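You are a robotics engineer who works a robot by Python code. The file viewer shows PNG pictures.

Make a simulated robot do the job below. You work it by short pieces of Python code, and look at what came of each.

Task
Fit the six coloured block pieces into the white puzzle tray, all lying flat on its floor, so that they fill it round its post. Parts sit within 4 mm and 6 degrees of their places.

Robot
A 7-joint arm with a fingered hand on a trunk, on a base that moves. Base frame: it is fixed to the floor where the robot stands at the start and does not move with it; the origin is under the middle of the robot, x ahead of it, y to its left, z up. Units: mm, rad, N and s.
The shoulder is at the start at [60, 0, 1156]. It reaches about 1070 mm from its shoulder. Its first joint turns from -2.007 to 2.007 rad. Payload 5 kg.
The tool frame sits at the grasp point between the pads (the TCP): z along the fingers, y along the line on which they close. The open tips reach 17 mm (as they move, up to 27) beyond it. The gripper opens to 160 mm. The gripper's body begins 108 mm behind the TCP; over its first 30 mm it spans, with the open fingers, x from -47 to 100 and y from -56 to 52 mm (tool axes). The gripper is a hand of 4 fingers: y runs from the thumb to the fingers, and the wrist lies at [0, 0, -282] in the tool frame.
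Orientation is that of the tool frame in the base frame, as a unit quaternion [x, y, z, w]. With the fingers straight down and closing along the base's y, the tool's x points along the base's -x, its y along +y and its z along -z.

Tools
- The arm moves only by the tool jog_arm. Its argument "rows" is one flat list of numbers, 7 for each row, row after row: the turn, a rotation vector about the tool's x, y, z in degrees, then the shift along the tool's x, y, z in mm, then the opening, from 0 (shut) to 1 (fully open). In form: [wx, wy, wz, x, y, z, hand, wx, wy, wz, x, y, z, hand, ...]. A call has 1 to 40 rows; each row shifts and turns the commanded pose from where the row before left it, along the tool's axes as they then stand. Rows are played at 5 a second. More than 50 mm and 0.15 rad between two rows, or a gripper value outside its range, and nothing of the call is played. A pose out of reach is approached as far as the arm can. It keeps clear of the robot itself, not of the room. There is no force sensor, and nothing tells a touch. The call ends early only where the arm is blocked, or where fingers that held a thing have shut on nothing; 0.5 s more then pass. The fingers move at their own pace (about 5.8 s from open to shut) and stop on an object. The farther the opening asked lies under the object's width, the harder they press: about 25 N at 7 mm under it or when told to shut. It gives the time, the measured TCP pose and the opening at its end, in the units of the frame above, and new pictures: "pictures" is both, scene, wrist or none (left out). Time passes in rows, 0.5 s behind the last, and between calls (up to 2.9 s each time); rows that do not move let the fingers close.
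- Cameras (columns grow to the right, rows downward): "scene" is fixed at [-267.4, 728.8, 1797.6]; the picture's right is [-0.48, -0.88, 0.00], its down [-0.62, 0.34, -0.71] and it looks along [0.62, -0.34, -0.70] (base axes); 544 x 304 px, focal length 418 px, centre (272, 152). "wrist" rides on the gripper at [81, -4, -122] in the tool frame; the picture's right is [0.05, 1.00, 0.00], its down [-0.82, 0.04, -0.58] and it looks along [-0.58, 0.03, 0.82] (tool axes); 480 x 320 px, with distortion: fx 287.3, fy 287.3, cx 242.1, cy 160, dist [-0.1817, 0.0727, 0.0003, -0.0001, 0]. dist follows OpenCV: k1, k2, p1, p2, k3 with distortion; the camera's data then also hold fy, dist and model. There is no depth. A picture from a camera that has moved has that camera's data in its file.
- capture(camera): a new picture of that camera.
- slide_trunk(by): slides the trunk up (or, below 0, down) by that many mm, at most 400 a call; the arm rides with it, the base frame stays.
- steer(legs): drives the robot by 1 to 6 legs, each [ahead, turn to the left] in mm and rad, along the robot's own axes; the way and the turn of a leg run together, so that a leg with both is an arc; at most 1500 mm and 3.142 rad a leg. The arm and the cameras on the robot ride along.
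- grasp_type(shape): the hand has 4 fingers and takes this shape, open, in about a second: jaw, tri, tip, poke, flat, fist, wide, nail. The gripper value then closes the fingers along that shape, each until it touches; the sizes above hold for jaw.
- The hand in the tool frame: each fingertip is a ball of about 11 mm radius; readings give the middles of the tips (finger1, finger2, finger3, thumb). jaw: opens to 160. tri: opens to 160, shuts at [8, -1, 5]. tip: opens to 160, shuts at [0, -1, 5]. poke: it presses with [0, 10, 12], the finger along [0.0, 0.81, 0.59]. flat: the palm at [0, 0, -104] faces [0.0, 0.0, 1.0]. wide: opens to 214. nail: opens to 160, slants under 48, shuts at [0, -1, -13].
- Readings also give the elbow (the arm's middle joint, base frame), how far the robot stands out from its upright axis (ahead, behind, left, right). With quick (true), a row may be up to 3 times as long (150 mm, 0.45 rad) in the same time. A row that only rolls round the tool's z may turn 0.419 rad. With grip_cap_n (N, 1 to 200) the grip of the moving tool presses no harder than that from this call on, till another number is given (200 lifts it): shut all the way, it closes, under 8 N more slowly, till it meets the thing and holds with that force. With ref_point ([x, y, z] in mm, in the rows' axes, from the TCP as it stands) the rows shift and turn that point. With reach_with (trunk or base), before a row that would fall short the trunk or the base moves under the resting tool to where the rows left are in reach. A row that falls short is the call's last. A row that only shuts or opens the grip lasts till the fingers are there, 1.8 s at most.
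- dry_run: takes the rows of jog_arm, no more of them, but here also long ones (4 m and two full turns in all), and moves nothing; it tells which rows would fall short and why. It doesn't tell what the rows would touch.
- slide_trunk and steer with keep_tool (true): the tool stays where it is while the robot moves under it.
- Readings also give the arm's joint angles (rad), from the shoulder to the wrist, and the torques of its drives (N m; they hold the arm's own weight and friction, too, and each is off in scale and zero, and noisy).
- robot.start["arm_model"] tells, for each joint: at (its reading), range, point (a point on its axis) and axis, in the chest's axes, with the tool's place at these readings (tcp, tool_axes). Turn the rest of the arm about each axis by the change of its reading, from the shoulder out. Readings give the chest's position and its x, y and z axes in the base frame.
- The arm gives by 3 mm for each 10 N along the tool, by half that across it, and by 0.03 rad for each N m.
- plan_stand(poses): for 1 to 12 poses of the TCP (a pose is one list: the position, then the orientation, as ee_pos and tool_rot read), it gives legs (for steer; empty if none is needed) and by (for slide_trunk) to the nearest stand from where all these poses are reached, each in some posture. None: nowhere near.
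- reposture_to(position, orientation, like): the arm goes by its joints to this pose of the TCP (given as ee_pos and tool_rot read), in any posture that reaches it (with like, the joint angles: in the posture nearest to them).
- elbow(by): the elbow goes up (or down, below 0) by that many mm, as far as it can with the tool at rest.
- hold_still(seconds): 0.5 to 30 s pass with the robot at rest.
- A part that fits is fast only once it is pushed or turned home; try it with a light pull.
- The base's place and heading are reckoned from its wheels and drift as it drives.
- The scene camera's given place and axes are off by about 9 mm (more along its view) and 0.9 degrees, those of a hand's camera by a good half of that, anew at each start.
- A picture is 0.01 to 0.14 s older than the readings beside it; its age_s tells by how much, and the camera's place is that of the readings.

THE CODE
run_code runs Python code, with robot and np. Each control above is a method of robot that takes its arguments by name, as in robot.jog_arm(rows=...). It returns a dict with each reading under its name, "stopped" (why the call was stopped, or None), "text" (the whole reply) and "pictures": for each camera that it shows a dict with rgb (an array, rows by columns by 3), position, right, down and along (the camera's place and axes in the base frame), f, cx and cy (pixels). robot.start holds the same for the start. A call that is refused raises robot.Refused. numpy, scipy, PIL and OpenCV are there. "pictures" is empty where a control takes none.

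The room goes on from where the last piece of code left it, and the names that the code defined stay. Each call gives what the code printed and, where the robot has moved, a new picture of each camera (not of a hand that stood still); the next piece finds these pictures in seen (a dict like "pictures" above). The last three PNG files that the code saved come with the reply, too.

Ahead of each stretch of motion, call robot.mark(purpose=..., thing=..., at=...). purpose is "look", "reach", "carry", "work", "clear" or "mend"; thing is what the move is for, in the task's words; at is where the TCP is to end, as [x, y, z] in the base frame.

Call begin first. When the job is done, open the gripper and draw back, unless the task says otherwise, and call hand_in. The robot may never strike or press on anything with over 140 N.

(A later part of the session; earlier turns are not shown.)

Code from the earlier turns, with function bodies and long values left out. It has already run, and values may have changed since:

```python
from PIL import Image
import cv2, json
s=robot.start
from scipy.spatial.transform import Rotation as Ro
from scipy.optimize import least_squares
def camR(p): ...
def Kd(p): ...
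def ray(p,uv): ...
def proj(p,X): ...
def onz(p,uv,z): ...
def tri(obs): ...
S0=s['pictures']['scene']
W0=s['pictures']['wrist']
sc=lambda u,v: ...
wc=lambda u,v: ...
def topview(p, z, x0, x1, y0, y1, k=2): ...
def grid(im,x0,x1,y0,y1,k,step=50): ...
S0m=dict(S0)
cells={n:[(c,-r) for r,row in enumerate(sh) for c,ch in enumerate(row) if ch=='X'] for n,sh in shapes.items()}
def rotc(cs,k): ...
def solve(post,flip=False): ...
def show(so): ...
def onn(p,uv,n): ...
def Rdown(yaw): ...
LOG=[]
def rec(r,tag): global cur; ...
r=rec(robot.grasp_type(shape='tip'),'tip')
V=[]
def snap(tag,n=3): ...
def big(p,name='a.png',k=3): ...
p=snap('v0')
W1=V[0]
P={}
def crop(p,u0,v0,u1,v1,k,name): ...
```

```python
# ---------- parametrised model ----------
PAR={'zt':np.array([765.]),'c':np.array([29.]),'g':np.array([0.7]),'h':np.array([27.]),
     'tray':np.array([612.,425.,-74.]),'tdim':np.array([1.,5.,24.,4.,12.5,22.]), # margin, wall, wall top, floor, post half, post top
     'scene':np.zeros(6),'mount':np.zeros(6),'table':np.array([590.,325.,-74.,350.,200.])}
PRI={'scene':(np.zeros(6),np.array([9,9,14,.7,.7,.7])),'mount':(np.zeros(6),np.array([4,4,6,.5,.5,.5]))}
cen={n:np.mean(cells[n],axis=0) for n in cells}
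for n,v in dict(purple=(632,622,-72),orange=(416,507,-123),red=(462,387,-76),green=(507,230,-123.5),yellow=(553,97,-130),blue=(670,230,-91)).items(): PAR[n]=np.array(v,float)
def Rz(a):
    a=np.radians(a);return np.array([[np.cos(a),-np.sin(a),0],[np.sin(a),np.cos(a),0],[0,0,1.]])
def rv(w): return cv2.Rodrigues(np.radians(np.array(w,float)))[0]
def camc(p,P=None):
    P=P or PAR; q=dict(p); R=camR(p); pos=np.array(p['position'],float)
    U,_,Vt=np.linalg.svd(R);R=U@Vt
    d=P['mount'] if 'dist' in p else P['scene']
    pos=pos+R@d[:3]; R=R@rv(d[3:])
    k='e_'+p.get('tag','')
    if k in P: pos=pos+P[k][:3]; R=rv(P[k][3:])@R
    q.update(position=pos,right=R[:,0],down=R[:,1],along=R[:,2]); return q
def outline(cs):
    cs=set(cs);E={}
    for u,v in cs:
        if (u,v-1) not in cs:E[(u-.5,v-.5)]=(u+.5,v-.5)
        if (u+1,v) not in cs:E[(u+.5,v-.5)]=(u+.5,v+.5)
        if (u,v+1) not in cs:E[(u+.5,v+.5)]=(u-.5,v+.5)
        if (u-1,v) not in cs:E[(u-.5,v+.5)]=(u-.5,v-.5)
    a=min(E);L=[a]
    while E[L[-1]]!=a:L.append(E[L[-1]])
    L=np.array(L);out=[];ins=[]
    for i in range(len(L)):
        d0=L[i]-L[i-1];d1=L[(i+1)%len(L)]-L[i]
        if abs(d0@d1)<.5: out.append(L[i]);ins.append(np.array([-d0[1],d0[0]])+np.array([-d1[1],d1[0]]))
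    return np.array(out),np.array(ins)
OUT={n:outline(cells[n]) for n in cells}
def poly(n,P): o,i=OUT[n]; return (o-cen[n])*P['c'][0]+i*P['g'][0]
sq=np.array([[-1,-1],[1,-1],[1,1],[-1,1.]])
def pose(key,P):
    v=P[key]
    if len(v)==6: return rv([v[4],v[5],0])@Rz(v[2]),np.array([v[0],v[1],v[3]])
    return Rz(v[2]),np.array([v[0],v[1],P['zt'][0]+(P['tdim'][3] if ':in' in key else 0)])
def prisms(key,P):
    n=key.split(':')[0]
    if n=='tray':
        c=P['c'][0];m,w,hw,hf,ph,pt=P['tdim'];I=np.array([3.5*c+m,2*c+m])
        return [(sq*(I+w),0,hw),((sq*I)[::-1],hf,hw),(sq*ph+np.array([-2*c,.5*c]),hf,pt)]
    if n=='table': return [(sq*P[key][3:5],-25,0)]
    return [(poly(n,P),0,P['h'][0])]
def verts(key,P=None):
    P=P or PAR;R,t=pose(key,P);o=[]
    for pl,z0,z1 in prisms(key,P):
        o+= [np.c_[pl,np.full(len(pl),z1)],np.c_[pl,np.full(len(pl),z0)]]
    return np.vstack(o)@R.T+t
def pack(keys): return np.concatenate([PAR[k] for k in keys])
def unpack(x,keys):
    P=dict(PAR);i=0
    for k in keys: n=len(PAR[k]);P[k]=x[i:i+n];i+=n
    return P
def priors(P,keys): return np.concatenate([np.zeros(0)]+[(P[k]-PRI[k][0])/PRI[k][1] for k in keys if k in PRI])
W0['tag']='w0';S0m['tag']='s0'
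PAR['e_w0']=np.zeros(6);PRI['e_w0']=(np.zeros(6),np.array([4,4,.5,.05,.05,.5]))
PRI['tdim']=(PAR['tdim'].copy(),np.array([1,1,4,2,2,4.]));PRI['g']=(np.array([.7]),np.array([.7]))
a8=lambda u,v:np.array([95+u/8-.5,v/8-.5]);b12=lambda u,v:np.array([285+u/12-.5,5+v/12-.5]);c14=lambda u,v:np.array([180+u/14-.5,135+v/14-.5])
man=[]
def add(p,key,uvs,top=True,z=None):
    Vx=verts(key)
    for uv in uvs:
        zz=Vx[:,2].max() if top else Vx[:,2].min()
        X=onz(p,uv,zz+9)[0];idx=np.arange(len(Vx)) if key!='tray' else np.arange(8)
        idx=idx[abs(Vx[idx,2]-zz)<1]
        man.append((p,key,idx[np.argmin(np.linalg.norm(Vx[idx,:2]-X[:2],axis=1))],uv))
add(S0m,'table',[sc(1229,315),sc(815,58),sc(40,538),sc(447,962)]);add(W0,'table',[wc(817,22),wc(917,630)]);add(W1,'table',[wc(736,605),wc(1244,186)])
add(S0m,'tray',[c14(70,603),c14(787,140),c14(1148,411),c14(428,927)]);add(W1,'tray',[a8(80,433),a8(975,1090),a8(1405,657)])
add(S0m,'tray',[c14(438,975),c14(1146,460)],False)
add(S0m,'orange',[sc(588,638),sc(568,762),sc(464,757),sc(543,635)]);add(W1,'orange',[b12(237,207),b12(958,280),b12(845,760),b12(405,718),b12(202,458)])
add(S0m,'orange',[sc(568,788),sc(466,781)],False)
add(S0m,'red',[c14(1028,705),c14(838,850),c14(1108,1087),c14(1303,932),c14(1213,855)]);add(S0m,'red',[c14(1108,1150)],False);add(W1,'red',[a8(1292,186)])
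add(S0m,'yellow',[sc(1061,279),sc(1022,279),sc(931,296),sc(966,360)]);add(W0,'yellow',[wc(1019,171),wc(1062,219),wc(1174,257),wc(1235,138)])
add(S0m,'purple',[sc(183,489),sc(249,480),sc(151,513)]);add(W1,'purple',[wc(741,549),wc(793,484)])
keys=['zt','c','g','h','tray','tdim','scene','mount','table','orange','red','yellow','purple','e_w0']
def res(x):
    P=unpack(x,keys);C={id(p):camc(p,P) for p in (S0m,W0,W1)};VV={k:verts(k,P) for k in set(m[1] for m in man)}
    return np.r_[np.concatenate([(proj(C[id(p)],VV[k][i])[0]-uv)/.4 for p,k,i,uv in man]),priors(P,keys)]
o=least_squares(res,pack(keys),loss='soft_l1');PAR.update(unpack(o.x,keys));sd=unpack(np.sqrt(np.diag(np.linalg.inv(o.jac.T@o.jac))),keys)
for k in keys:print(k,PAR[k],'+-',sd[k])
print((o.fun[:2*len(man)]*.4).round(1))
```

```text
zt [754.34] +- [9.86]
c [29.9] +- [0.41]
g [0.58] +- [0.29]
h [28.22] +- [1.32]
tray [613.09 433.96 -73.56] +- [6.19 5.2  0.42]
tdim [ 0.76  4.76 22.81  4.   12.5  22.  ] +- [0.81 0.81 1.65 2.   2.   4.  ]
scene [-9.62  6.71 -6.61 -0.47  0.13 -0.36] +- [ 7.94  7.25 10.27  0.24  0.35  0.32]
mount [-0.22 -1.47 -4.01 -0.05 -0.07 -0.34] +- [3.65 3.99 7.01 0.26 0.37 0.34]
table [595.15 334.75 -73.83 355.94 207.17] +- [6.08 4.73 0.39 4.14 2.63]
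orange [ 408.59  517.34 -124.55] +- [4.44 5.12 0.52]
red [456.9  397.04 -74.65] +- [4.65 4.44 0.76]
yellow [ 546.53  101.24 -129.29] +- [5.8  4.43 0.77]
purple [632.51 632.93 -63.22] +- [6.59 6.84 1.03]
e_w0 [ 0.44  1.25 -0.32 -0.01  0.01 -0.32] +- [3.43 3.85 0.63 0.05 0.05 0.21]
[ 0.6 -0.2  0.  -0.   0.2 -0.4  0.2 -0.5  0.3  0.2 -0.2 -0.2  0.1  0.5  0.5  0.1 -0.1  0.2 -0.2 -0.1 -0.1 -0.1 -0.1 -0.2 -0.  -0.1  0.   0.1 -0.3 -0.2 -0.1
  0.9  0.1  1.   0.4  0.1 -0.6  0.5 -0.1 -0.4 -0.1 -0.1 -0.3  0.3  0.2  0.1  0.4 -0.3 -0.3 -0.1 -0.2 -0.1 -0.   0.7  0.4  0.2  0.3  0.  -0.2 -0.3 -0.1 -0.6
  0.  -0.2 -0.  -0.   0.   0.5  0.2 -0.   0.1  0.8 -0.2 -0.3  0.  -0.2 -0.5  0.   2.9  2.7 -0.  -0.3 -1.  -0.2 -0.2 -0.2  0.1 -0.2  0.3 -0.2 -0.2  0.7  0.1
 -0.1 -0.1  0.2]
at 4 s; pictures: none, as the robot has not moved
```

```python
CMD={'p':np.array(cur['ee_pos'],float),'R':Ro.from_quat(cur['tool_rot']),'o':1.0}
def mkrows(path,opens):
    p,R=CMD['p'].copy(),CMD['R'];rows=[]
    for (p1,R1),o in zip(path,opens):
        rows+=list((R.inv()*R1).as_rotvec(degrees=True))+list(R.inv().apply(p1-p))+[float(np.clip(o,0,1))];p,R=p1,R1
    return [float(x) for x in rows]
def yawof(R): return (R*Ro.from_quat([0,1,0,0]).inv()).as_euler('zyx',degrees=True)[0]
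CMD['yaw']=yawof(CMD['R'])
def plan(way,vmax=32,wmax=7.8,nmin=1):
    # way: list of [x,y,z,yaw]; corners rounded, eased in and out
    W=np.array([list(CMD['p'])+[CMD['yaw']]]+[list(w) for w in way],float)
    pts=[W[0]]
    for i in range(1,len(W)-1):
        la=np.linalg.norm(W[i,:3]-W[i-1,:3]);lb=np.linalg.norm(W[i+1,:3]-W[i,:3]);rr=min(25,.45*la,.45*lb)
        a=W[i]+(W[i-1]-W[i])*rr/la;b=W[i]+(W[i+1]-W[i])*rr/lb
        pts+=[(1-t)**2*a+2*t*(1-t)*W[i]+t*t*b for t in np.linspace(0,1,9)]
    pts=np.array(pts+[W[-1]]);d=np.diff(pts,axis=0)
    cost=np.r_[0,np.cumsum(np.maximum(np.linalg.norm(d[:,:3],axis=1)/vmax,abs(d[:,3])/wmax)+1e-9)]
    n=max(nmin,int(np.ceil(cost[-1]+(2 if cost[-1]>1 else 0))))
    w=np.array([min(1,(i+1)/3,(n-i)/3) for i in range(n)]);ss=np.cumsum(w)/w.sum()*cost[-1]
    return np.array([[np.interp(s_,cost,pts[:,j]) for j in range(4)] for s_ in ss])
def go(way,opening=None,tag='',dry=False,vmax=32,wmax=7.8,nmin=1,**kw):
    Q=plan(way,vmax,wmax,nmin);path=[(q[:3],Rdown(q[3])) for q in Q]
    o=CMD['o'] if opening is None else opening/160
    rows=mkrows(path,[o]*len(path))
    if dry: return robot.dry_run(rows=rows)['text']
    r=robot.jog_arm(rows=rows,**kw)
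    CMD.update(p=Q[-1,:3].copy(),R=path[-1][1],o=o,yaw=Q[-1,3]);r['cmd']=Q[-1].copy()
    rec(r,tag);print('  cmd',Q[-1],'err',np.array(r['ee_pos'])-CMD['p'],'rows',len(Q),'tq',r['joint torques'])
    return r
print(go([[460,480,950,10],[410,516,850,-34.5],[410,516,785,-34.5]],dry=True))
robot.mark(purpose='reach',thing='orange block piece',at=[462,480,950])
r=go([[462,480,950,10]],opening=100,tag='to orange 1')
p=snap('v1');big(p);print(r['text'])
```

```text
every row is in reach
fingertips at the last pose, as now bent (base frame): [[455.0, 632.0, 796.0], [462.0, 589.0, 778.0], [504.0, 598.0, 796.0], [358.0, 439.0, 780.0]]
to orange 1 | None [462.3, 479.8, 949.1] rv [ 9.87  0.09 -0.24] open 99.1 
  tips [[29.6, 118.1, -8.8], [0.1, 59.6, 5.8], [-29.9, 118.2, -8.3], [0.3, -62.7, 4.6]] 
  q [0.033, 0.398, -0.051, 2.012, -0.199, 0.857, -1.107] t 5.8 base [119.6, 58.3, 0.959] [123.5, 62.4, 1155.3]
  cmd [462. 480. 950.  10.] err [ 0.3 -0.2 -0.9] rows 8 tq [1.53, -20.0, -0.57, -9.02, -0.03, -0.19, -0.14]
time_s: 5.8
ee_pos: [462.3, 479.8, 949.1]
tool_rot: [-0.086, 0.996, -0.002, -0.001]
opening: 99.1
shape: tip
fingertips: [[29.6, 118.1, -8.8], [0.1, 59.6, 5.8], [-29.9, 118.2, -8.3], [0.3, -62.7, 4.6]]
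joint angles: [0.033, 0.398, -0.051, 2.012, -0.199, 0.857, -1.107]
joint torques: [1.53, -20.0, -0.57, -9.02, -0.03, -0.19, -0.14]
elbow: [272.1, 261.3, 1496.1]
joints allow a turn about the tool's z of: [6.109, -2.443]
trunk travel left (down, up): [-765.0, 225.0]
robot x, y, heading: [119.6, 58.3, 0.959]
stands out: [659.0, 302.0, 345.0, 345.0]
chest position: [123.5, 62.4, 1155.3]
chest axes: [[0.5746, 0.8184, -0.0001], [-0.8184, 0.5746, -0.0001], [0.0, 0.0001, 1.0]]
at 6 s; pictures: scene, wrist, a.png
```

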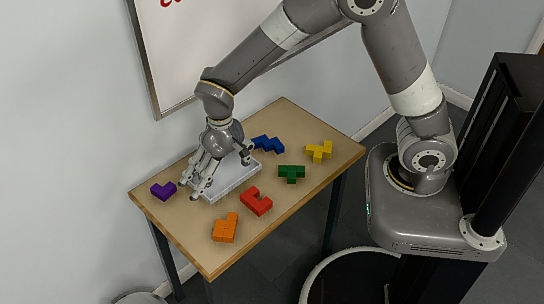

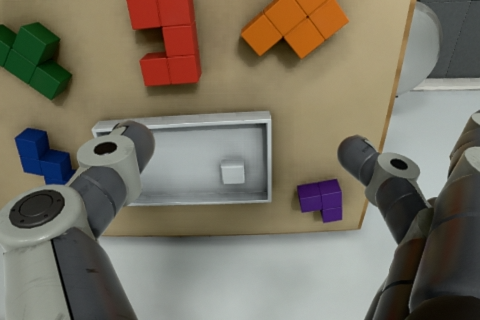

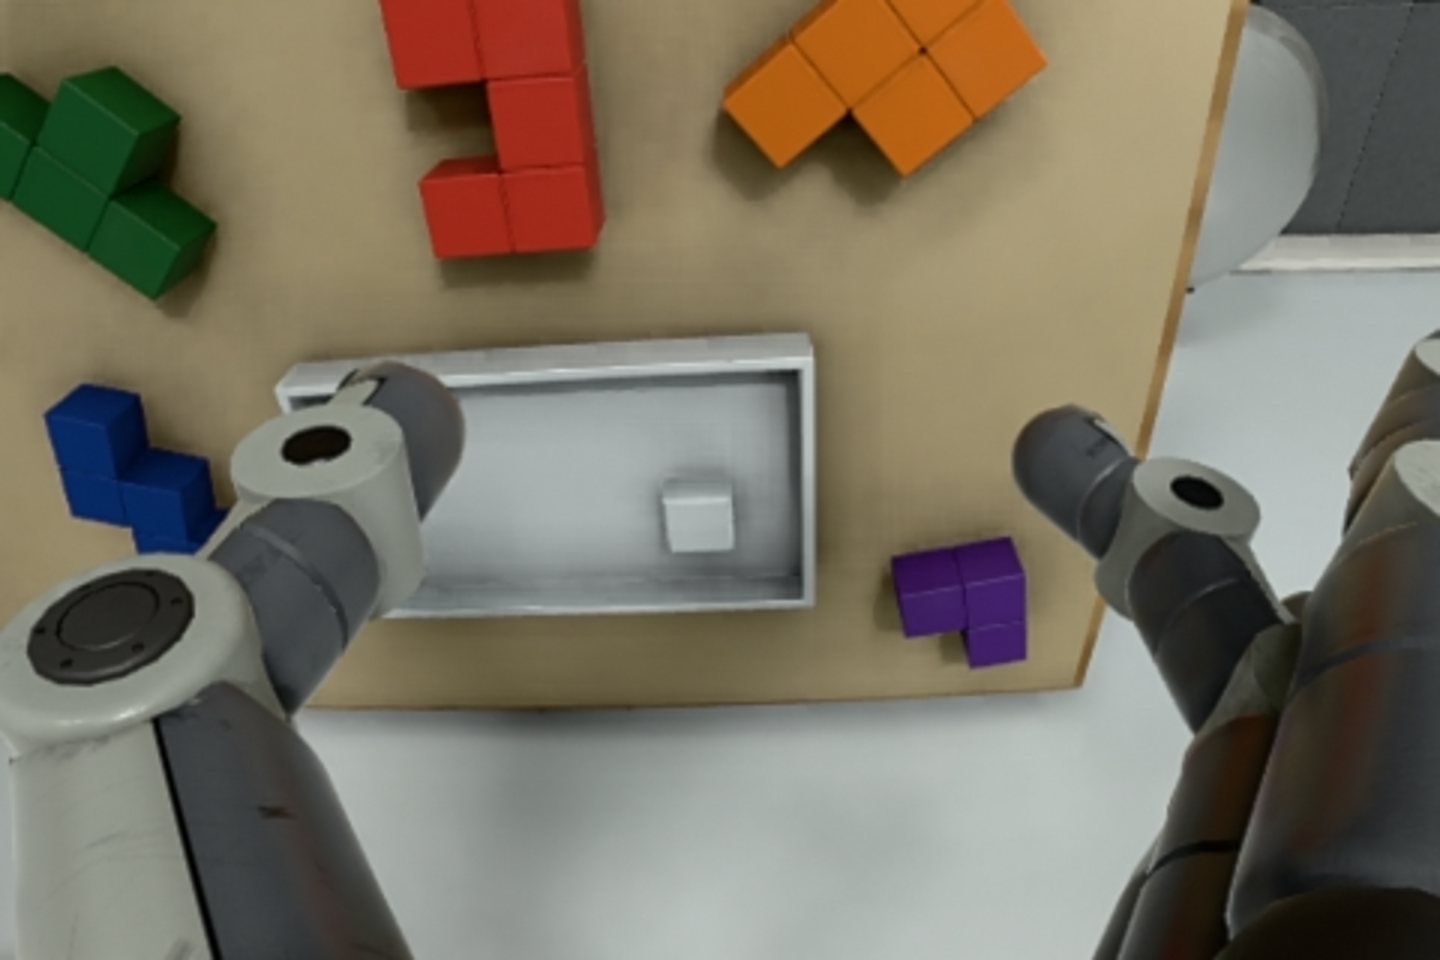

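```python
from scipy.ndimage import map_coordinates, gaussian_filter1d
def boxes(key,P):
    n=key.split(':')[0];c=P['c'][0];B=[]
    if n=='tray':
        m,w,hw,hf,ph,pt=P['tdim'];a,b=3.5*c+m,2*c+m
        B=[([-a-w,-b-w,0],[a+w,-b,hw]),([-a-w,b,0],[a+w,b+w,hw]),([-a-w,-b,0],[-a,b,hw]),([a,-b,0],[a+w,b,hw]),([-2*c-ph,.5*c-ph,0],[-2*c+ph,.5*c+ph,pt])]
    elif n=='table': a,b=P[key][3:5];B=[([-a,-b,-25],[a,b,0])]
    else:
        g=P['g'][0];cs=set(cells[n]);h=P['h'][0]
        for u,v in cs:
            for du,dv in((0,0),(1,0),(0,1),(1,1)):
                if (u+du,v+dv) in cs and (u+du,v) in cs and (u,v+dv) in cs:
                    B.append((list((np.array([u,v])-.5-cen[n])*c+g)+[0],list((np.array([u+du,v+dv])+.5-cen[n])*c-g)+[h]))
    return np.array(B,float)
def occluded(X,cpos,objs,P,eps=.15):
    occ=np.zeros(len(X),bool)
    for k in objs:
        R,t=pose(k,P);o=(X-t)@R;d=(cpos-X)@R;d[abs(d)<1e-9]=1e-9
        for lo,hi in boxes(k,P):
            t0=(lo+eps-o)/d;t1=(hi-eps-o)/d
            a=np.minimum(t0,t1).max(1);b=np.maximum(t0,t1).min(1);occ|=(b>np.maximum(a,0))
    return occ
def edgelist(key):
    E=[];o=0;n=key.split(':')[0]
    for j,(pl,_,_) in enumerate(prisms(key,PAR)):
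        m=len(pl)
        for i in range(m):
            E.append((o+i,o+(i+1)%m,'t'))
            if n!='table' and not(n=='tray' and j>0): E+=[(o+m+i,o+m+(i+1)%m,'b'),(o+i,o+m+i,'v')]
        o+=2*m
    return E
def handmask(p):
    M=np.zeros(p['rgb'].shape[:2],np.uint8)
    if 'dist' not in p: return M>0
    rd=p['read'];R=Ro.from_quat(rd['tool_rot']);T=np.array(rd['fingertips']);c=camc(p)
    def cap(pts):
        for (a,ra),(b,rb) in zip(pts[:-1],pts[1:]):
            for t in np.linspace(0,1,14):
                X=R.apply(np.array(a)*(1-t)+np.array(b)*t)+rd['ee_pos'];d=X-c['position'];z=d@c['along']
                if z<15 or z/np.linalg.norm(d)<.6: continue
                uv=proj(c,X)[0];cv2.circle(M,(int(uv[0]),int(uv[1])),int(287*(ra*(1-t)+rb*t)/z)+1,1,-1)
    f=T[1];th=T[3]
    cap([(f,12),([0,f[1]*.78+22,-22],15),([0,f[1]*.5+36,-58],16)])
    cap([(th,14),([0,th[1]*.7-18,-26],18),([0,th[1]*.1-57,-68],21),([0,-40,-110],22)])
    return M>0
HUE={'red':3,'orange':14,'yellow':25,'green':67,'blue':109,'purple':136}
def colmask(p,n):
    h=cv2.cvtColor(p['rgb'],cv2.COLOR_RGB2HSV).astype(int);dh=abs((h[...,0]-HUE[n]+90)%180-90)
    return (dh<(6 if n in('red','orange','yellow') else 14))&(h[...,1]>(170 if n in('orange','yellow') else 140))
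def measure(p,objs,rad,fitobjs=None,step=3.):
    c=camc(p);im=p['rgb'].astype(float);H,W=im.shape[:2];hm=handmask(p)|p.get('mask',False);out=[]
    Y=im@[.299,.587,.114];ch=[Y,.45*(im[...,0]-Y),.45*(im[...,2]-Y)]
    for k in (fitobjs or objs):
        Vx=verts(k);I=[];J=[];T=[]
        for i,j,ty in edgelist(k):
            if min((Vx[[i,j]]-c['position'])@c['along'])<20 and k!='table': continue
            L=min(np.linalg.norm(np.diff(proj(c,Vx[[i,j]]),axis=0)),600)
            if L<6: continue
            t=np.linspace(2.5/L,1-2.5/L,max(1,int((L-5)/(step*(3 if k=='table' else 1)))+1));I+=[i]*len(t);J+=[j]*len(t);T+=list(t)
        if not I: continue
        I=np.array(I);J=np.array(J);T=np.array(T)[:,None];X=Vx[I]*(1-T)+Vx[J]*T;D=Vx[J]-Vx[I];D/=np.linalg.norm(D,axis=1)[:,None]
        uv=proj(c,X);tg=proj(c,X+D*.5)-uv;tg/=np.linalg.norm(tg,axis=1)[:,None];nn=np.c_[-tg[:,1],tg[:,0]]
        d=X-c['position'];ok=(d@c['along']/np.linalg.norm(d,axis=1)>.62)&(uv[:,0]>4)&(uv[:,0]<W-5)&(uv[:,1]>4)&(uv[:,1]<H-5)&~occluded(X,c['position'],objs,PAR)
        ui=np.clip(uv.round().astype(int),0,[W-1,H-1]);ok&=~hm[ui[:,1],ui[:,0]]
        n=k.split(':')[0]
        if n in HUE: ok&=cv2.dilate(colmask(p,n).astype(np.uint8),np.ones((2*int(rad)+3,)*2))[ui[:,1],ui[:,0]]>0
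        # drop samples with a near parallel neighbour edge
        idx=np.where(ok)[0]
        if len(idx)==0: continue
        dd=uv[idx][:,None]-uv[idx][None];dn=abs((dd*nn[idx][:,None]).sum(2));dt=abs((dd*tg[idx][:,None]).sum(2))
        oth=((I[idx][:,None]!=I[idx][None])|(J[idx][:,None]!=J[idx][None]))&(abs(tg[idx]@tg[idx].T)>.85)
        idx=idx[~((dn<2.6)&(dt<2)&oth).any(1)]
        if len(idx)==0: continue
        ss=np.arange(-rad-2,rad+2.01,.25);G=0
        for C in ch:
            pr=sum(map_coordinates(C,[(uv[idx,a,None]+nn[idx,a,None]*ss+tg[idx,a,None]*w) for a in(1,0)],order=3,mode='nearest') for w in(-1,0,1))/3
            G=G+gaussian_filter1d(pr,2,axis=1,order=1)**2
        G=np.sqrt(G)*4;Gw=G*np.exp(-.5*(ss/(rad*.9))**2)
        pk=np.zeros_like(G,bool);pk[:,1:-1]=(G[:,1:-1]>G[:,:-2])&(G[:,1:-1]>=G[:,2:]);pk[:,abs(ss)>rad]=False
        m=(Gw*pk).argmax(1);ar=np.arange(len(m));good=pk[ar,m]&(G[ar,m]>2.5);m=np.clip(m,1,len(ss)-2)
        a,b,cc=G[ar,m-1],G[ar,m],G[ar,m+1];off=ss[m]+.25*.5*(a-cc)/(a-2*b+cc-1e-9)
        idx=idx[good]
        if len(idx): out.append(dict(p=p,k=k,I=I[idx],J=J[idx],T=T[idx],n=nn[idx],uv=uv[idx]+nn[idx]*off[good,None],w=np.minimum(1,b[good]/12)))
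    return out
def eres(M,P):
    C={};VV={};o=[]
    for m in M:
        if id(m['p']) not in C:C[id(m['p'])]=camc(m['p'],P)
        if m['k'] not in VV:VV[m['k']]=verts(m['k'],P)
        Vx=VV[m['k']];o.append(((proj(C[id(m['p'])],Vx[m['I']]*(1-m['T'])+Vx[m['J']]*m['T'])-m['uv'])*m['n']).sum(1))
    return o
EXTRA=[]
def fit(views,keys,rads=(5,3,2,1.5),fitobjs=None,quiet=False,sig=.45):
    for rad in rads:
        M=[m for p in views for m in measure(p,p['objs'],rad if 'dist' in p else min(rad,2.5),[k for k in p['objs'] if k in fitobjs] if fitobjs else None)]
        w=np.concatenate([m['w'] for m in M]);sc_=.25*rad
        def res(x):
            P=unpack(x,keys);e=np.concatenate(eres(M,P));e=np.sign(e)*sc_*np.sqrt(np.log1p((e/sc_)**2))
            return np.concatenate([e*w/sig,priors(P,keys)]+([f(P) for f in EXTRA] if 'mount' in keys else []))
        x0=pack(keys);o=least_squares(lambda d:res(x0+d),np.zeros(len(x0)),max_nfev=15,method='lm',diff_step=None);PAR.update(unpack(x0+o.x,keys))
    sd=unpack(np.sqrt(np.diag(np.linalg.pinv(o.jac.T@o.jac))),keys)
    if not quiet:
        for k in keys:print(k,PAR[k],'+-',sd[k])
        print(' '.join(f"{m['p']['tag']}/{m['k']}:{len(e)},{np.median(abs(e)):.2f}" for m,e in zip(M,eres(M,PAR))))
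    return M
def overlay(p,name='a.png',M=(),k=3,box=None,objs=None):
    im=cv2.resize(p['rgb'],None,fx=k,fy=k,interpolation=cv2.INTER_CUBIC);c=camc(p);objs=objs or p['objs']
    hm=cv2.resize(handmask(p).astype(np.uint8),None,fx=k,fy=k);cv2.drawContours(im,cv2.findContours(hm,0,1)[0],-1,(255,0,255),1)
    for key in objs:
        Vx=verts(key)
        for i,j,_ in edgelist(key):
            t=np.linspace(0,1,int(np.linalg.norm(Vx[i]-Vx[j])/1.5)+2)[:,None];X=Vx[i]*(1-t)+Vx[j]*t;d=X-c['position']
            X=X[~occluded(X,c['position'],objs,PAR)&(d@c['along']/np.linalg.norm(d,axis=1)>.6)]
            for u,v in (proj(c,X)+.5)*k:
                if 0<=u<im.shape[1] and 0<=v<im.shape[0]: im[int(v),int(u)]=(0,255,255)
    for m in M:
        if m['p'] is p:
            for u,v in (m['uv']+.5)*k: cv2.circle(im,(int(u),int(v)),1,(255,255,0),-1)
    if box: im=im[box[1]*k:box[3]*k,box[0]*k:box[2]*k]
    Image.fromarray(im).save(name)
def reg(p,objs):
    p['objs']=list(objs);k='e_'+p['tag']
    if 'dist' in p and k not in PAR: PAR[k]=np.zeros(6);PRI[k]=(np.zeros(6),np.array([.5,.5,.5,.07,.07,.07]))
NOW=['table','tray']+list(cells);W0['read']=s
for p in (S0m,W0,V[0],V[1]):reg(p,NOW)
PAR['purple']=np.array([632,634,-70.]);PAR['green']=np.array([502,237,-123.5]);PAR['blue']=np.array([669,236,-91.])
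for n in('purple','green','blue'): fit([S0m],[n],fitobjs=[n],rads=(3,3,2))
VS=[S0m,W0,V[0],V[1]]
GK=['zt','c','g','h','tray','tdim','scene','mount','table']+list(cells)
M=fit(VS,GK+['e_w0','e_v0','e_v1'],rads=(6,4,3,2,1.5))
overlay(V[1],'a.png',M);overlay(S0m,'b.png',M,6,(120,90,375,285))
```

```text
purple [632.95 634.64 -63.51] +- [0.52 0.53 1.42]
s0/purple:24,0.12
green [ 507.34  238.45 -120.32] +- [0.53 0.6  1.03]
s0/green:26,0.13
blue [664.34 241.62 -90.39] +- [0.69 0.63 1.14]
s0/blue:24,0.12
zt [752.67] +- [4.93]
c [29.8] +- [0.13]
g [0.53] +- [0.04]
h [27.31] +- [0.2]
tray [615.51 434.61 -73.93] +- [1.24 1.24 0.27]
tdim [-0.3   4.61 30.17  4.   14.42 22.31] +- [0.15 0.1  0.29 2.   0.17 0.42]
scene [-18.08  -1.88  -3.81  -0.8    0.41  -0.52] +- [4.41 4.2  5.73 0.12 0.21 0.2 ]
mount [-2.67 -0.98 -0.13 -0.07 -0.2  -0.36] +- [1.25 2.81 3.87 0.07 0.16 0.22]
table [600.31 334.15 -73.61 356.89 205.69] +- [1.48 1.4  0.26 1.51 0.88]
purple [635.75 634.7  -63.66] +- [1.36 1.47 0.48]
orange [ 413.26  517.56 -125.19] +- [1.23 1.19 0.29]
red [461.15 397.02 -74.26] +- [1.27 1.19 0.3 ]
green [ 510.39  238.27 -120.3 ] +- [1.68 1.56 0.31]
yellow [ 550.87  100.6  -128.41] +- [2.19 2.02 0.35]
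blue [666.85 242.43 -90.24] +- [1.78 1.7  0.43]
e_w0 [ 2.43  2.41 -0.42 -0.01  0.03  0.13] +- [2.71 2.59 0.45 0.05 0.05 0.11]
e_v0 [-0.01  0.04  0.55 -0.   -0.06  0.14] +- [0.49 0.49 0.42 0.06 0.06 0.05]
e_v1 [-0.05 -0.13 -0.14  0.06 -0.02 -0.14] +- [0.49 0.49 0.45 0.06 0.06 0.05]
s0/table:66,0.39 s0/tray:38,0.05 s0/purple:24,0.05 s0/orange:24,0.28 s0/red:39,0.09 s0/green:26,0.14 s0/yellow:25,0.18 s0/blue:23,0.16 w0/table:35,0.30 w0/tray:7,0.93 w0/green:40,0.07 w0/yellow:71,0.07 w0/blue:1,0.08 v0/table:85,0.11 v0/tray:303,0.37 v0/purple:51,0.42 v0/orange:87,0.16 v0/red:17,0.59 v0/blue:17,1.84 v1/table:39,0.20 v1/tray:197,0.16 v1/purple:47,0.28 v1/orange:79,0.12 v1/red:114,0.11 v1/green:98,0.13 v1/blue:60,0.13
at 6 s; pictures: a.png, b.png
```

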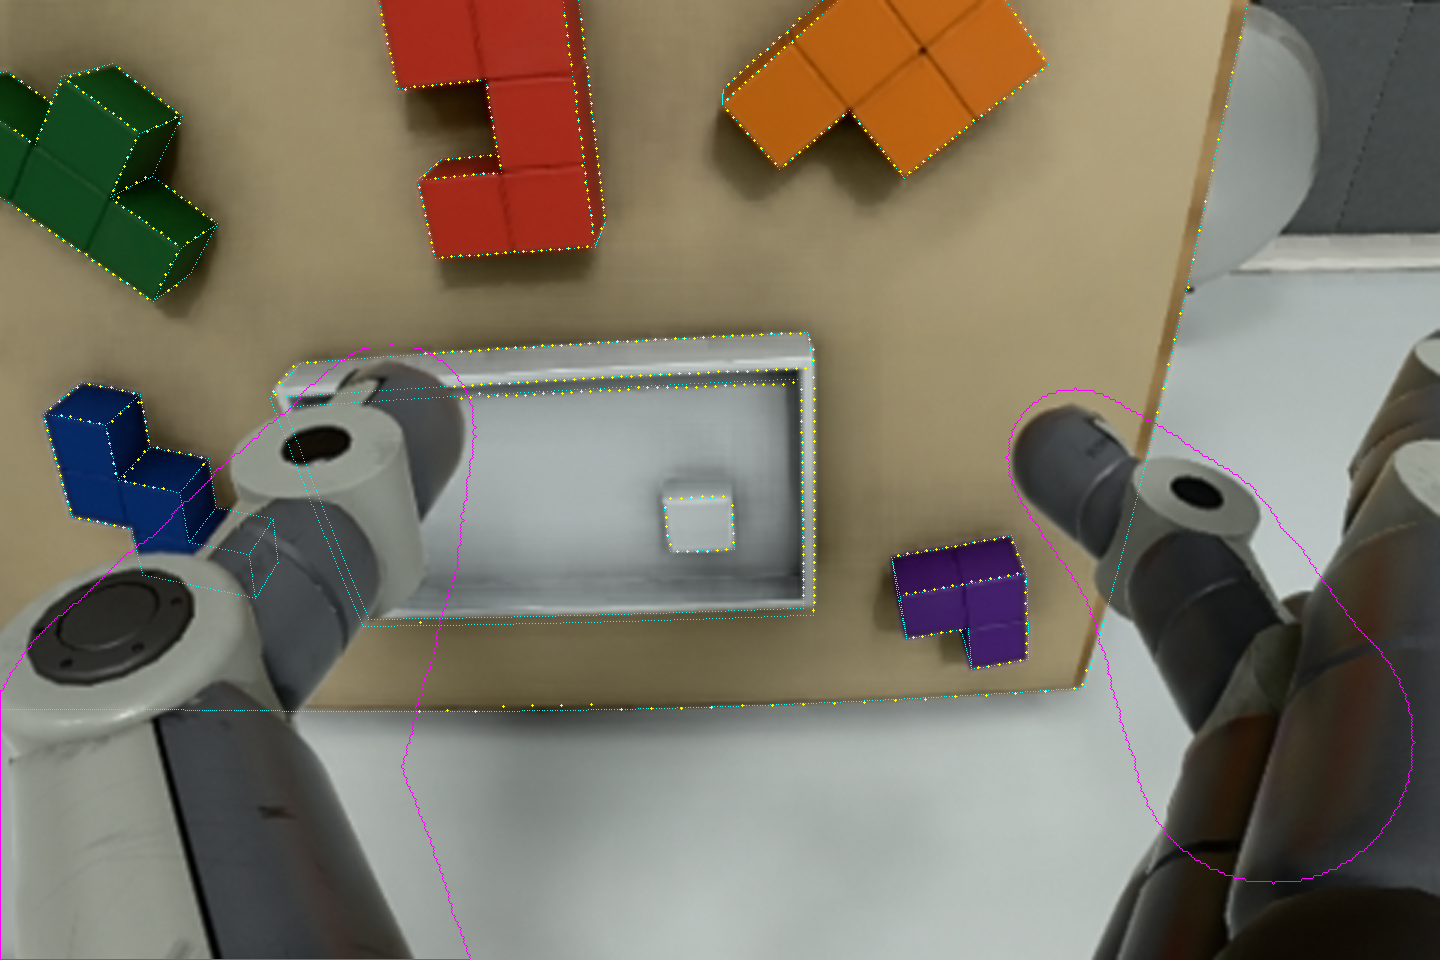

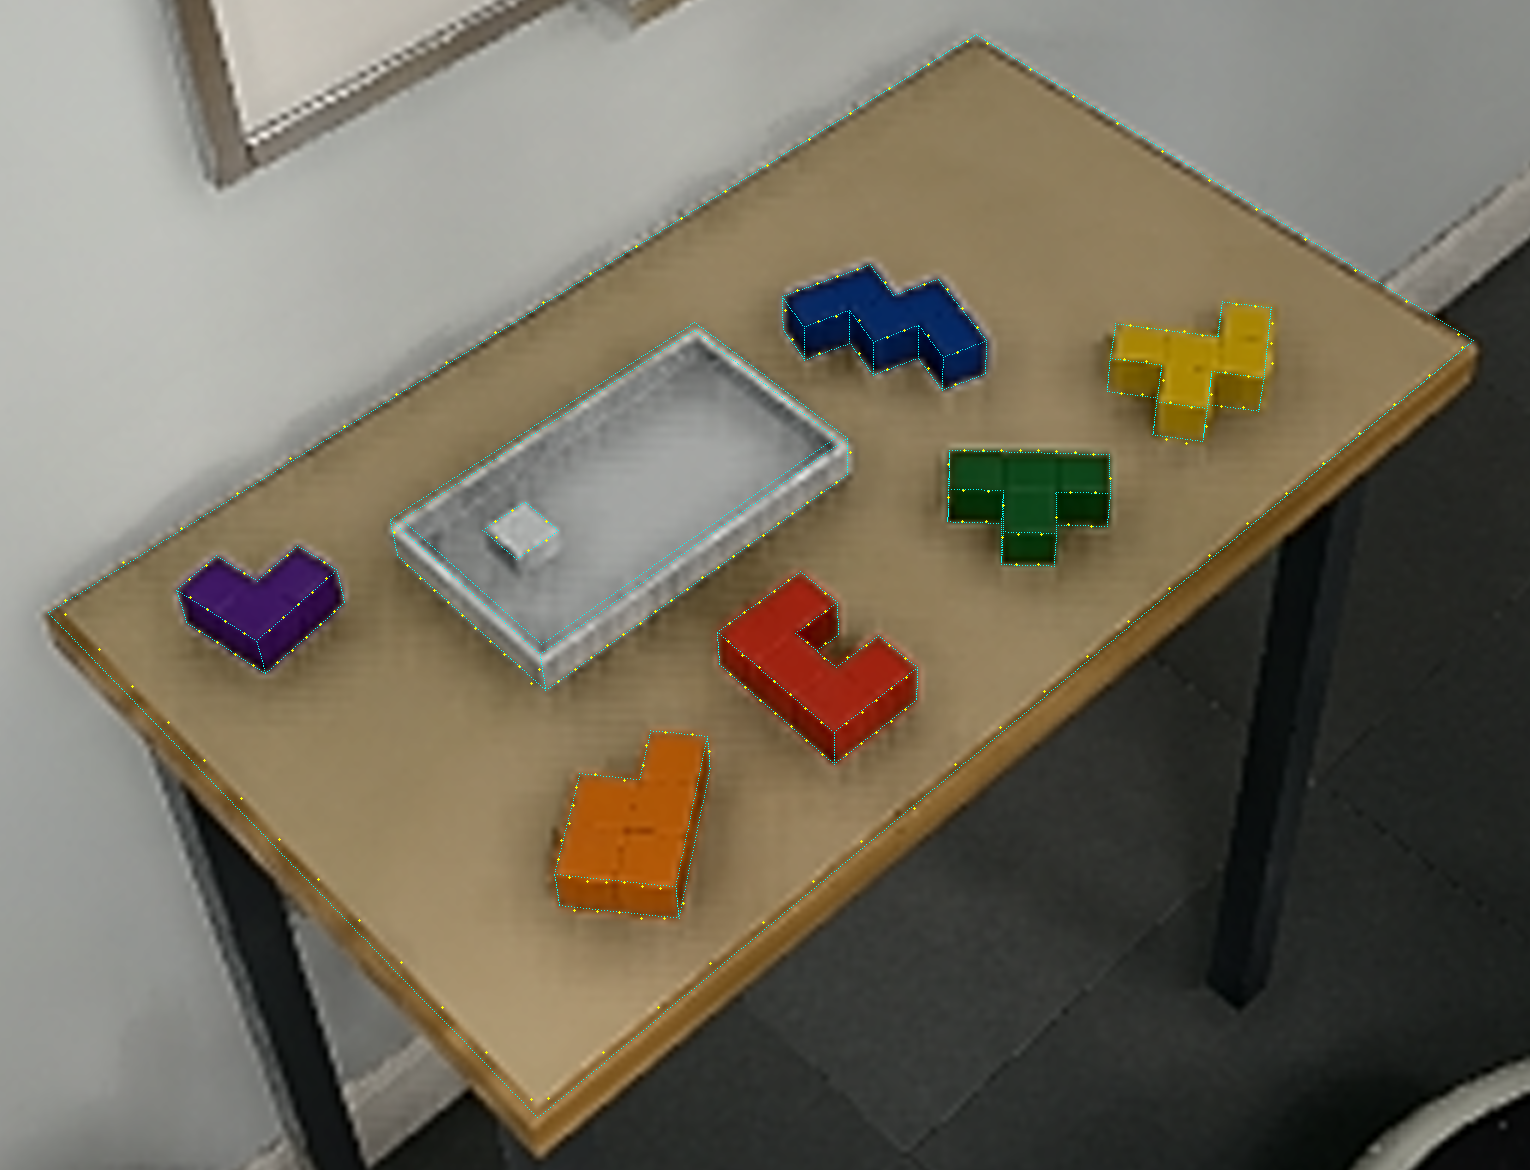

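```python
_measure=measure
def measure_tray(p,objs,rad,k,step=3.):
    c=camc(p);im=p['rgb'].astype(float);H,W=im.shape[:2];hm=handmask(p)|p.get('mask',False);Y=im@[.299,.587,.114]
    Vx=verts(k);I=[];J=[];T=[];IN=[]
    for i,j,ty in edgelist(k):
        if ty=='v' or min((Vx[[i,j]]-c['position'])@c['along'])<-50: continue
        D=Vx[j]-Vx[i];Lm=np.linalg.norm(D);D/=Lm;inw=np.array([-D[1],D[0],0]);front=(c['position']-Vx[i])@inw<0
        if ty=='b' and not front: continue
        if ty=='t' and i<4 and front: continue
        t=np.linspace(2.5/Lm,1-2.5/Lm,int(Lm/(2.5 if 'dist' in p else 9))+1);I+=[i]*len(t);J+=[j]*len(t);T+=list(t);IN+=[inw]*len(t)
    I=np.array(I);J=np.array(J);T=np.array(T)[:,None];X=Vx[I]*(1-T)+Vx[J]*T;D=Vx[J]-Vx[I];D/=np.linalg.norm(D,axis=1)[:,None]
    uv=proj(c,X);tg=proj(c,X+D*.5)-uv;tg/=np.linalg.norm(tg,axis=1)[:,None];nn=np.c_[-tg[:,1],tg[:,0]]
    nn*=np.sign(((proj(c,X+np.array(IN)*.5)-uv)*nn).sum(1))[:,None]
    d=X-c['position'];ok=(d@c['along']/np.linalg.norm(d,axis=1)>.62)&(uv[:,0]>4)&(uv[:,0]<W-5)&(uv[:,1]>4)&(uv[:,1]<H-5)&~occluded(X,c['position'],objs,PAR)
    oth=[o for o in objs if o.split(':')[0] in HUE]
    for sh in([1.8,0,0],[-1.8,0,0],[0,1.8,0],[0,-1.8,0]): ok&=~occluded(X+sh,c['position'],oth,PAR)
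    ui=np.clip(np.nan_to_num(uv).round().astype(int),0,[W-1,H-1]);ok&=~hm[ui[:,1],ui[:,0]];idx=np.where(ok)[0]
    if len(idx)==0:return []
    ss=np.arange(-rad-2,rad+2.01,.25)
    pr=sum(map_coordinates(Y,[(uv[idx,a,None]+nn[idx,a,None]*ss+tg[idx,a,None]*w) for a in(1,0)],order=3,mode='nearest') for w in(-1,0,1))/3
    G=gaussian_filter1d(pr,2,axis=1,order=1)*4;Gw=G*np.exp(-.5*(ss/(rad*.9))**2)
    pk=np.zeros_like(G,bool);pk[:,1:-1]=(G[:,1:-1]>G[:,:-2])&(G[:,1:-1]>=G[:,2:]);pk[:,abs(ss)>rad]=False
    m=(Gw*pk).argmax(1);ar=np.arange(len(m));good=pk[ar,m]&(G[ar,m]>4);m=np.clip(m,1,len(ss)-2)
    a,b,cc=G[ar,m-1],G[ar,m],G[ar,m+1];off=ss[m]+.25*.5*(a-cc)/(a-2*b+cc-1e-9);idx=idx[good]
    return [dict(p=p,k=k,I=I[idx],J=J[idx],T=T[idx],n=nn[idx],uv=uv[idx]+nn[idx]*off[good,None],w=.8*np.minimum(1,b[good]/15))] if len(idx) else []
def measure(p,objs,rad,fitobjs=None,step=3.):
    fo=objs if fitobjs is None else fitobjs;pcs=[k for k in fo if k.split(':')[0] in HUE]
    return (_measure(p,objs,rad,pcs,step) if pcs else [])+[m for k in fo if k.startswith('tray') for m in measure_tray(p,objs,rad,k)]
NOW.remove('table');GK.remove('table')
for p in VS:p['objs']=list(NOW)
PAR['tdim']=np.array([.5,4.7,22.5,4,14,22.]);PAR['tray']=np.array([616.,434.6,-73.6])
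M=fit(VS,['tray'],rads=(3,2),fitobjs=['tray'])
M=fit(VS,GK+['e_w0','e_v0','e_v1'],rads=(3,2,1.5,1.5))
overlay(V[1],'a.png',M,7,(85,100,285,215));overlay(V[0],'b.png',M,4,(40,0,380,200))
```

```text
tray [617.   434.94 -73.6 ] +- [0.06 0.06 0.05]
s0/tray:171,0.18 w0/tray:17,0.53 v0/tray:529,0.52 v1/tray:419,0.32
zt [750.92] +- [4.96]
c [30.08] +- [0.13]
g [0.57] +- [0.04]
h [27.28] +- [0.2]
tray [616.19 434.37 -73.74] +- [1.3  1.29 0.27]
tdim [ 0.49  4.84 22.21  4.   14.59 20.75] +- [0.12 0.08 0.26 2.   0.13 0.34]
scene [-9.62 -2.75 -8.9  -0.88  0.09 -0.54] +- [4.64 4.49 5.74 0.14 0.21 0.2 ]
mount [-2.88 -2.38 -1.32 -0.09 -0.11 -0.29] +- [1.26 2.82 3.9  0.09 0.17 0.22]
purple [635.46 635.29 -63.83] +- [1.4  1.53 0.42]
orange [ 411.39  517.63 -125.05] +- [1.26 1.21 0.3 ]
red [459.91 396.33 -74.14] +- [1.31 1.21 0.3 ]
green [ 509.77  236.56 -120.34] +- [1.72 1.59 0.31]
yellow [ 549.47   97.47 -128.89] +- [2.24 2.03 0.36]
blue [667.46 240.98 -90.55] +- [1.84 1.74 0.37]
e_w0 [ 0.16 -1.93 -0.04 -0.01  0.   -0.35] +- [2.79 2.61 0.47 0.05 0.05 0.17]
e_v0 [ 0.04 -0.01 -0.21  0.04  0.02  0.02] +- [0.49 0.49 0.44 0.06 0.06 0.05]
e_v1 [-0.05  0.01  0.23 -0.03  0.01 -0.01] +- [0.49 0.49 0.45 0.06 0.06 0.05]
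s0/purple:24,0.08 s0/orange:25,0.23 s0/red:40,0.07 s0/green:26,0.12 s0/yellow:25,0.12 s0/blue:25,0.09 s0/tray:171,0.12 w0/green:40,0.06 w0/yellow:72,0.09 w0/blue:1,0.42 w0/tray:14,0.16 v0/purple:53,0.18 v0/orange:73,0.15 v0/red:17,0.10 v0/blue:17,0.15 v0/tray:535,0.05 v1/purple:47,0.10 v1/orange:80,0.13 v1/red:115,0.11 v1/green:99,0.14 v1/blue:71,0.16 v1/tray:443,0.11
at 6 s; pictures: a.png, b.png
```

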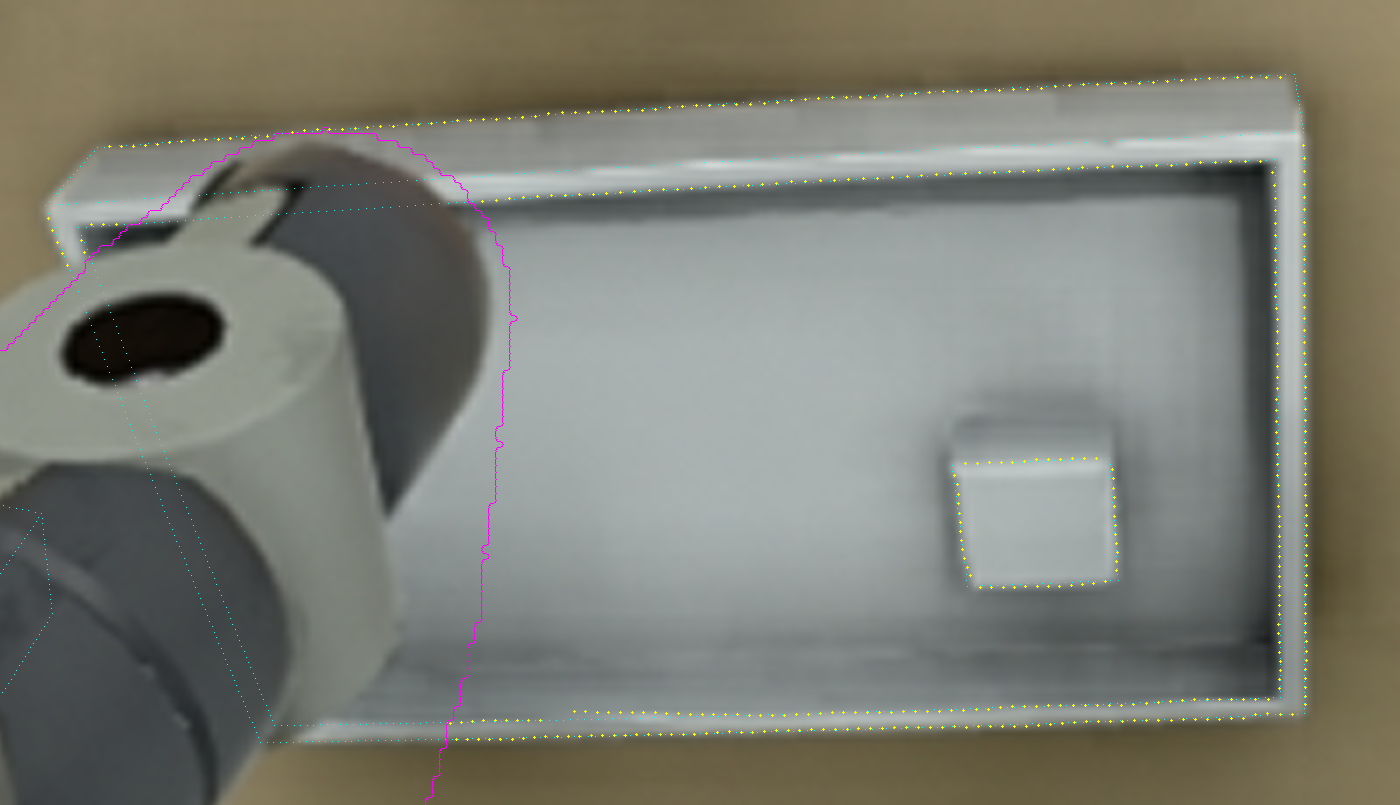

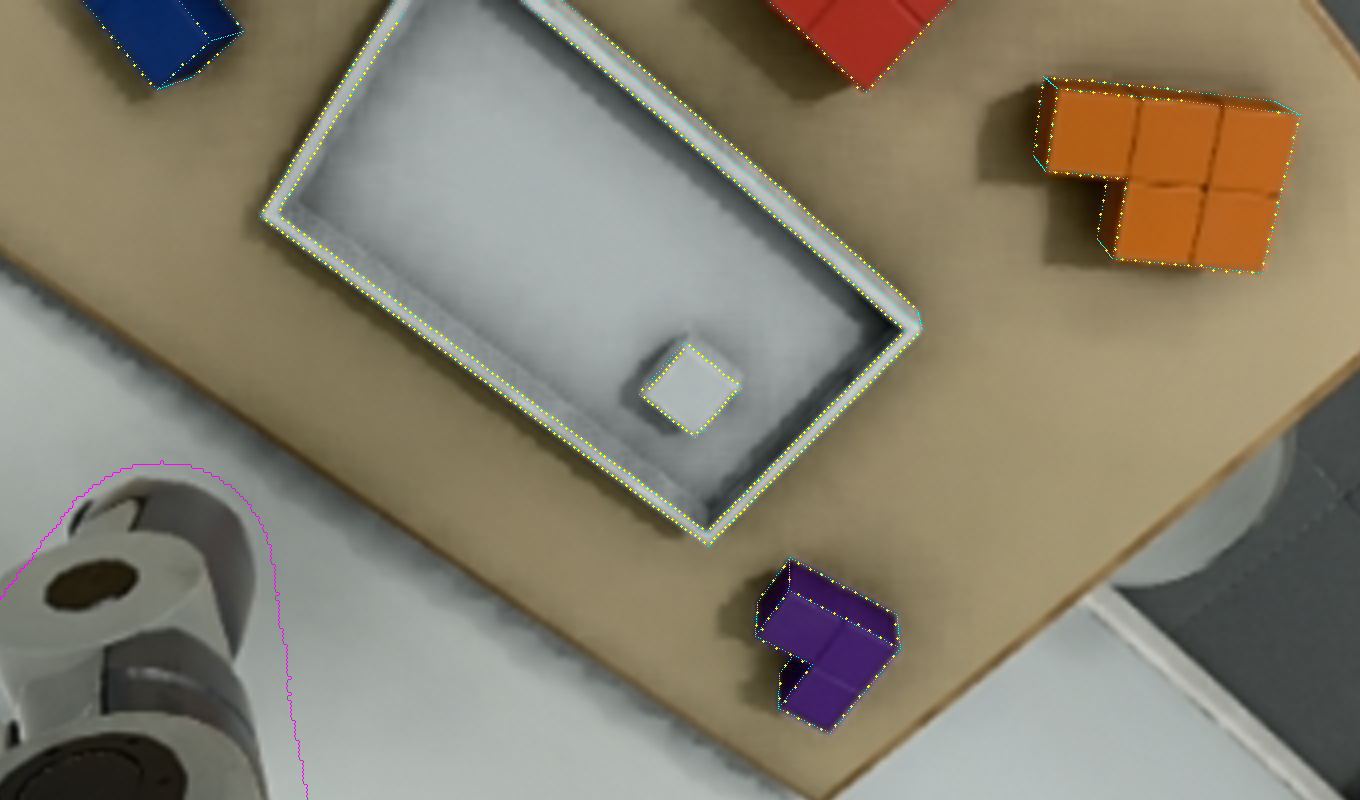

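```python
def gp(n,uv):
    R,t=pose(n,PAR);return R@np.r_[(np.array(uv)-cen[n])*PAR['c'][0],0]+t
G=gp('orange',(.5,-1.15));print(G)
robot.mark(purpose='reach',thing='orange block piece',at=[G[0],G[1],778])
r=go([[G[0],G[1],825,PAR['orange'][2]+90]],opening=76,tag='to orange 2')
p=snap('v2');reg(p,NOW);VS.append(p)
M=fit(VS,GK+['e_w0','e_v0','e_v1','e_v2'],rads=(5,3,2,1.5,1.5))
overlay(p,'a.png',M)
def tipov(p,name,k=6,rf=11,rt=11):
    im=cv2.resize(p['rgb'],None,fx=k,fy=k,interpolation=cv2.INTER_CUBIC);c=camc({**p,'tag':''});rd=p['read'];R=Ro.from_quat(rd['tool_rot']);o=[]
    for i,rr in((3,rt),(1,rf)):
        X=R.apply(rd['fingertips'][i])+rd['ee_pos'];d=X-c['position'];L=np.linalg.norm(d);d/=L;a=np.cross(d,[0,0,1]);a/=np.linalg.norm(a);b=np.cross(d,a);t=np.linspace(0,6.28,90)[:,None]
        for u,v in (proj(c,X+rr/np.sqrt(1-(rr/L)**2)*(a*np.cos(t)+b*np.sin(t)))+.5)*k: cv2.circle(im,(int(u),int(v)),1,(255,255,0),-1)
        u,v=((proj(c,X)[0]+.5)*k).astype(int);o.append(im[v-50*k:v+50*k,u-50*k:u+50*k])
    Image.fromarray(np.hstack(o)).save(name)
tipov(p,'b.png');tipov(V[0],'c.png')
```

```text
[414.35 519.23 750.92]
to orange 2 | None [414.5, 520.4, 824.4] rv [-35.02  -0.04  -0.25] open 76.1 
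  tips [[30.0, 123.2, -13.6], [0.0, 47.9, 5.4], [-29.8, 123.6, -15.3], [-0.4, -51.0, 3.9]] 
  q [-0.206, 0.665, -0.178, 2.009, 0.084, 0.567, -0.286] t 7.9 base [119.6, 58.3, 0.959] [123.4, 62.3, 1155.3]
  cmd [414.35 519.23 825.   -35.05] err [ 0.15  1.17 -0.6 ] rows 8 tq [1.66, -22.83, -1.71, -6.35, -0.1, -0.37, -0.16]
zt [753.] +- [4.72]
c [29.95] +- [0.09]
g [0.57] +- [0.03]
h [27.2] +- [0.14]
tray [616.8  435.3  -73.76] +- [0.84 0.85 0.26]
tdim [ 0.58  4.77 22.01  4.   13.38 22.69] +- [0.1  0.07 0.16 2.   0.11 0.2 ]
scene [-11.17  -1.58  -4.08  -0.79   0.08  -0.5 ] +- [4.46 4.43 4.52 0.14 0.21 0.2 ]
mount [-2.1  -1.12 -0.63 -0.14 -0.2  -0.37] +- [0.89 2.72 3.81 0.06 0.16 0.22]
purple [635.85 635.36 -63.77] +- [0.85 0.98 0.42]
orange [ 412.59  518.31 -124.89] +- [0.68 0.72 0.27]
red [461.   397.73 -74.13] +- [0.9  0.73 0.29]
green [ 510.64  238.57 -120.35] +- [1.5  1.01 0.31]
yellow [ 550.12  100.25 -128.87] +- [2.09 1.31 0.36]
blue [667.79 242.73 -90.69] +- [1.55 1.25 0.37]
e_w0 [-0.7   1.85  0.06  0.01  0.   -0.4 ] +- [2.72 1.67 0.47 0.05 0.05 0.17]
e_v0 [ 0.16 -0.08 -0.2   0.02  0.04 -0.02] +- [0.46 0.46 0.43 0.06 0.06 0.04]
e_v1 [-0.21  0.21  0.39  0.03  0.   -0.05] +- [0.36 0.37 0.33 0.05 0.05 0.04]
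e_v2 [ 0.04 -0.18 -0.26 -0.08  0.04  0.08] +- [0.46 0.46 0.44 0.06 0.05 0.05]
s0/purple:24,0.09 s0/orange:25,0.21 s0/red:40,0.08 s0/green:26,0.12 s0/yellow:25,0.14 s0/blue:25,0.10 s0/tray:167,0.14 w0/green:40,0.10 w0/yellow:72,0.09 w0/blue:1,0.27 w0/tray:14,0.17 v0/purple:51,0.20 v0/orange:87,0.13 v0/red:17,0.15 v0/blue:17,0.20 v0/tray:531,0.06 v1/purple:47,0.10 v1/orange:80,0.15 v1/red:115,0.12 v1/green:99,0.13 v1/blue:67,0.17 v1/tray:409,0.11 v2/purple:3,0.74 v2/orange:168,0.13 v2/red:84,0.16 v2/blue:6,0.81 v2/tray:407,0.14
at 8 s; pictures: scene, wrist, a.png, b.png, c.png
```

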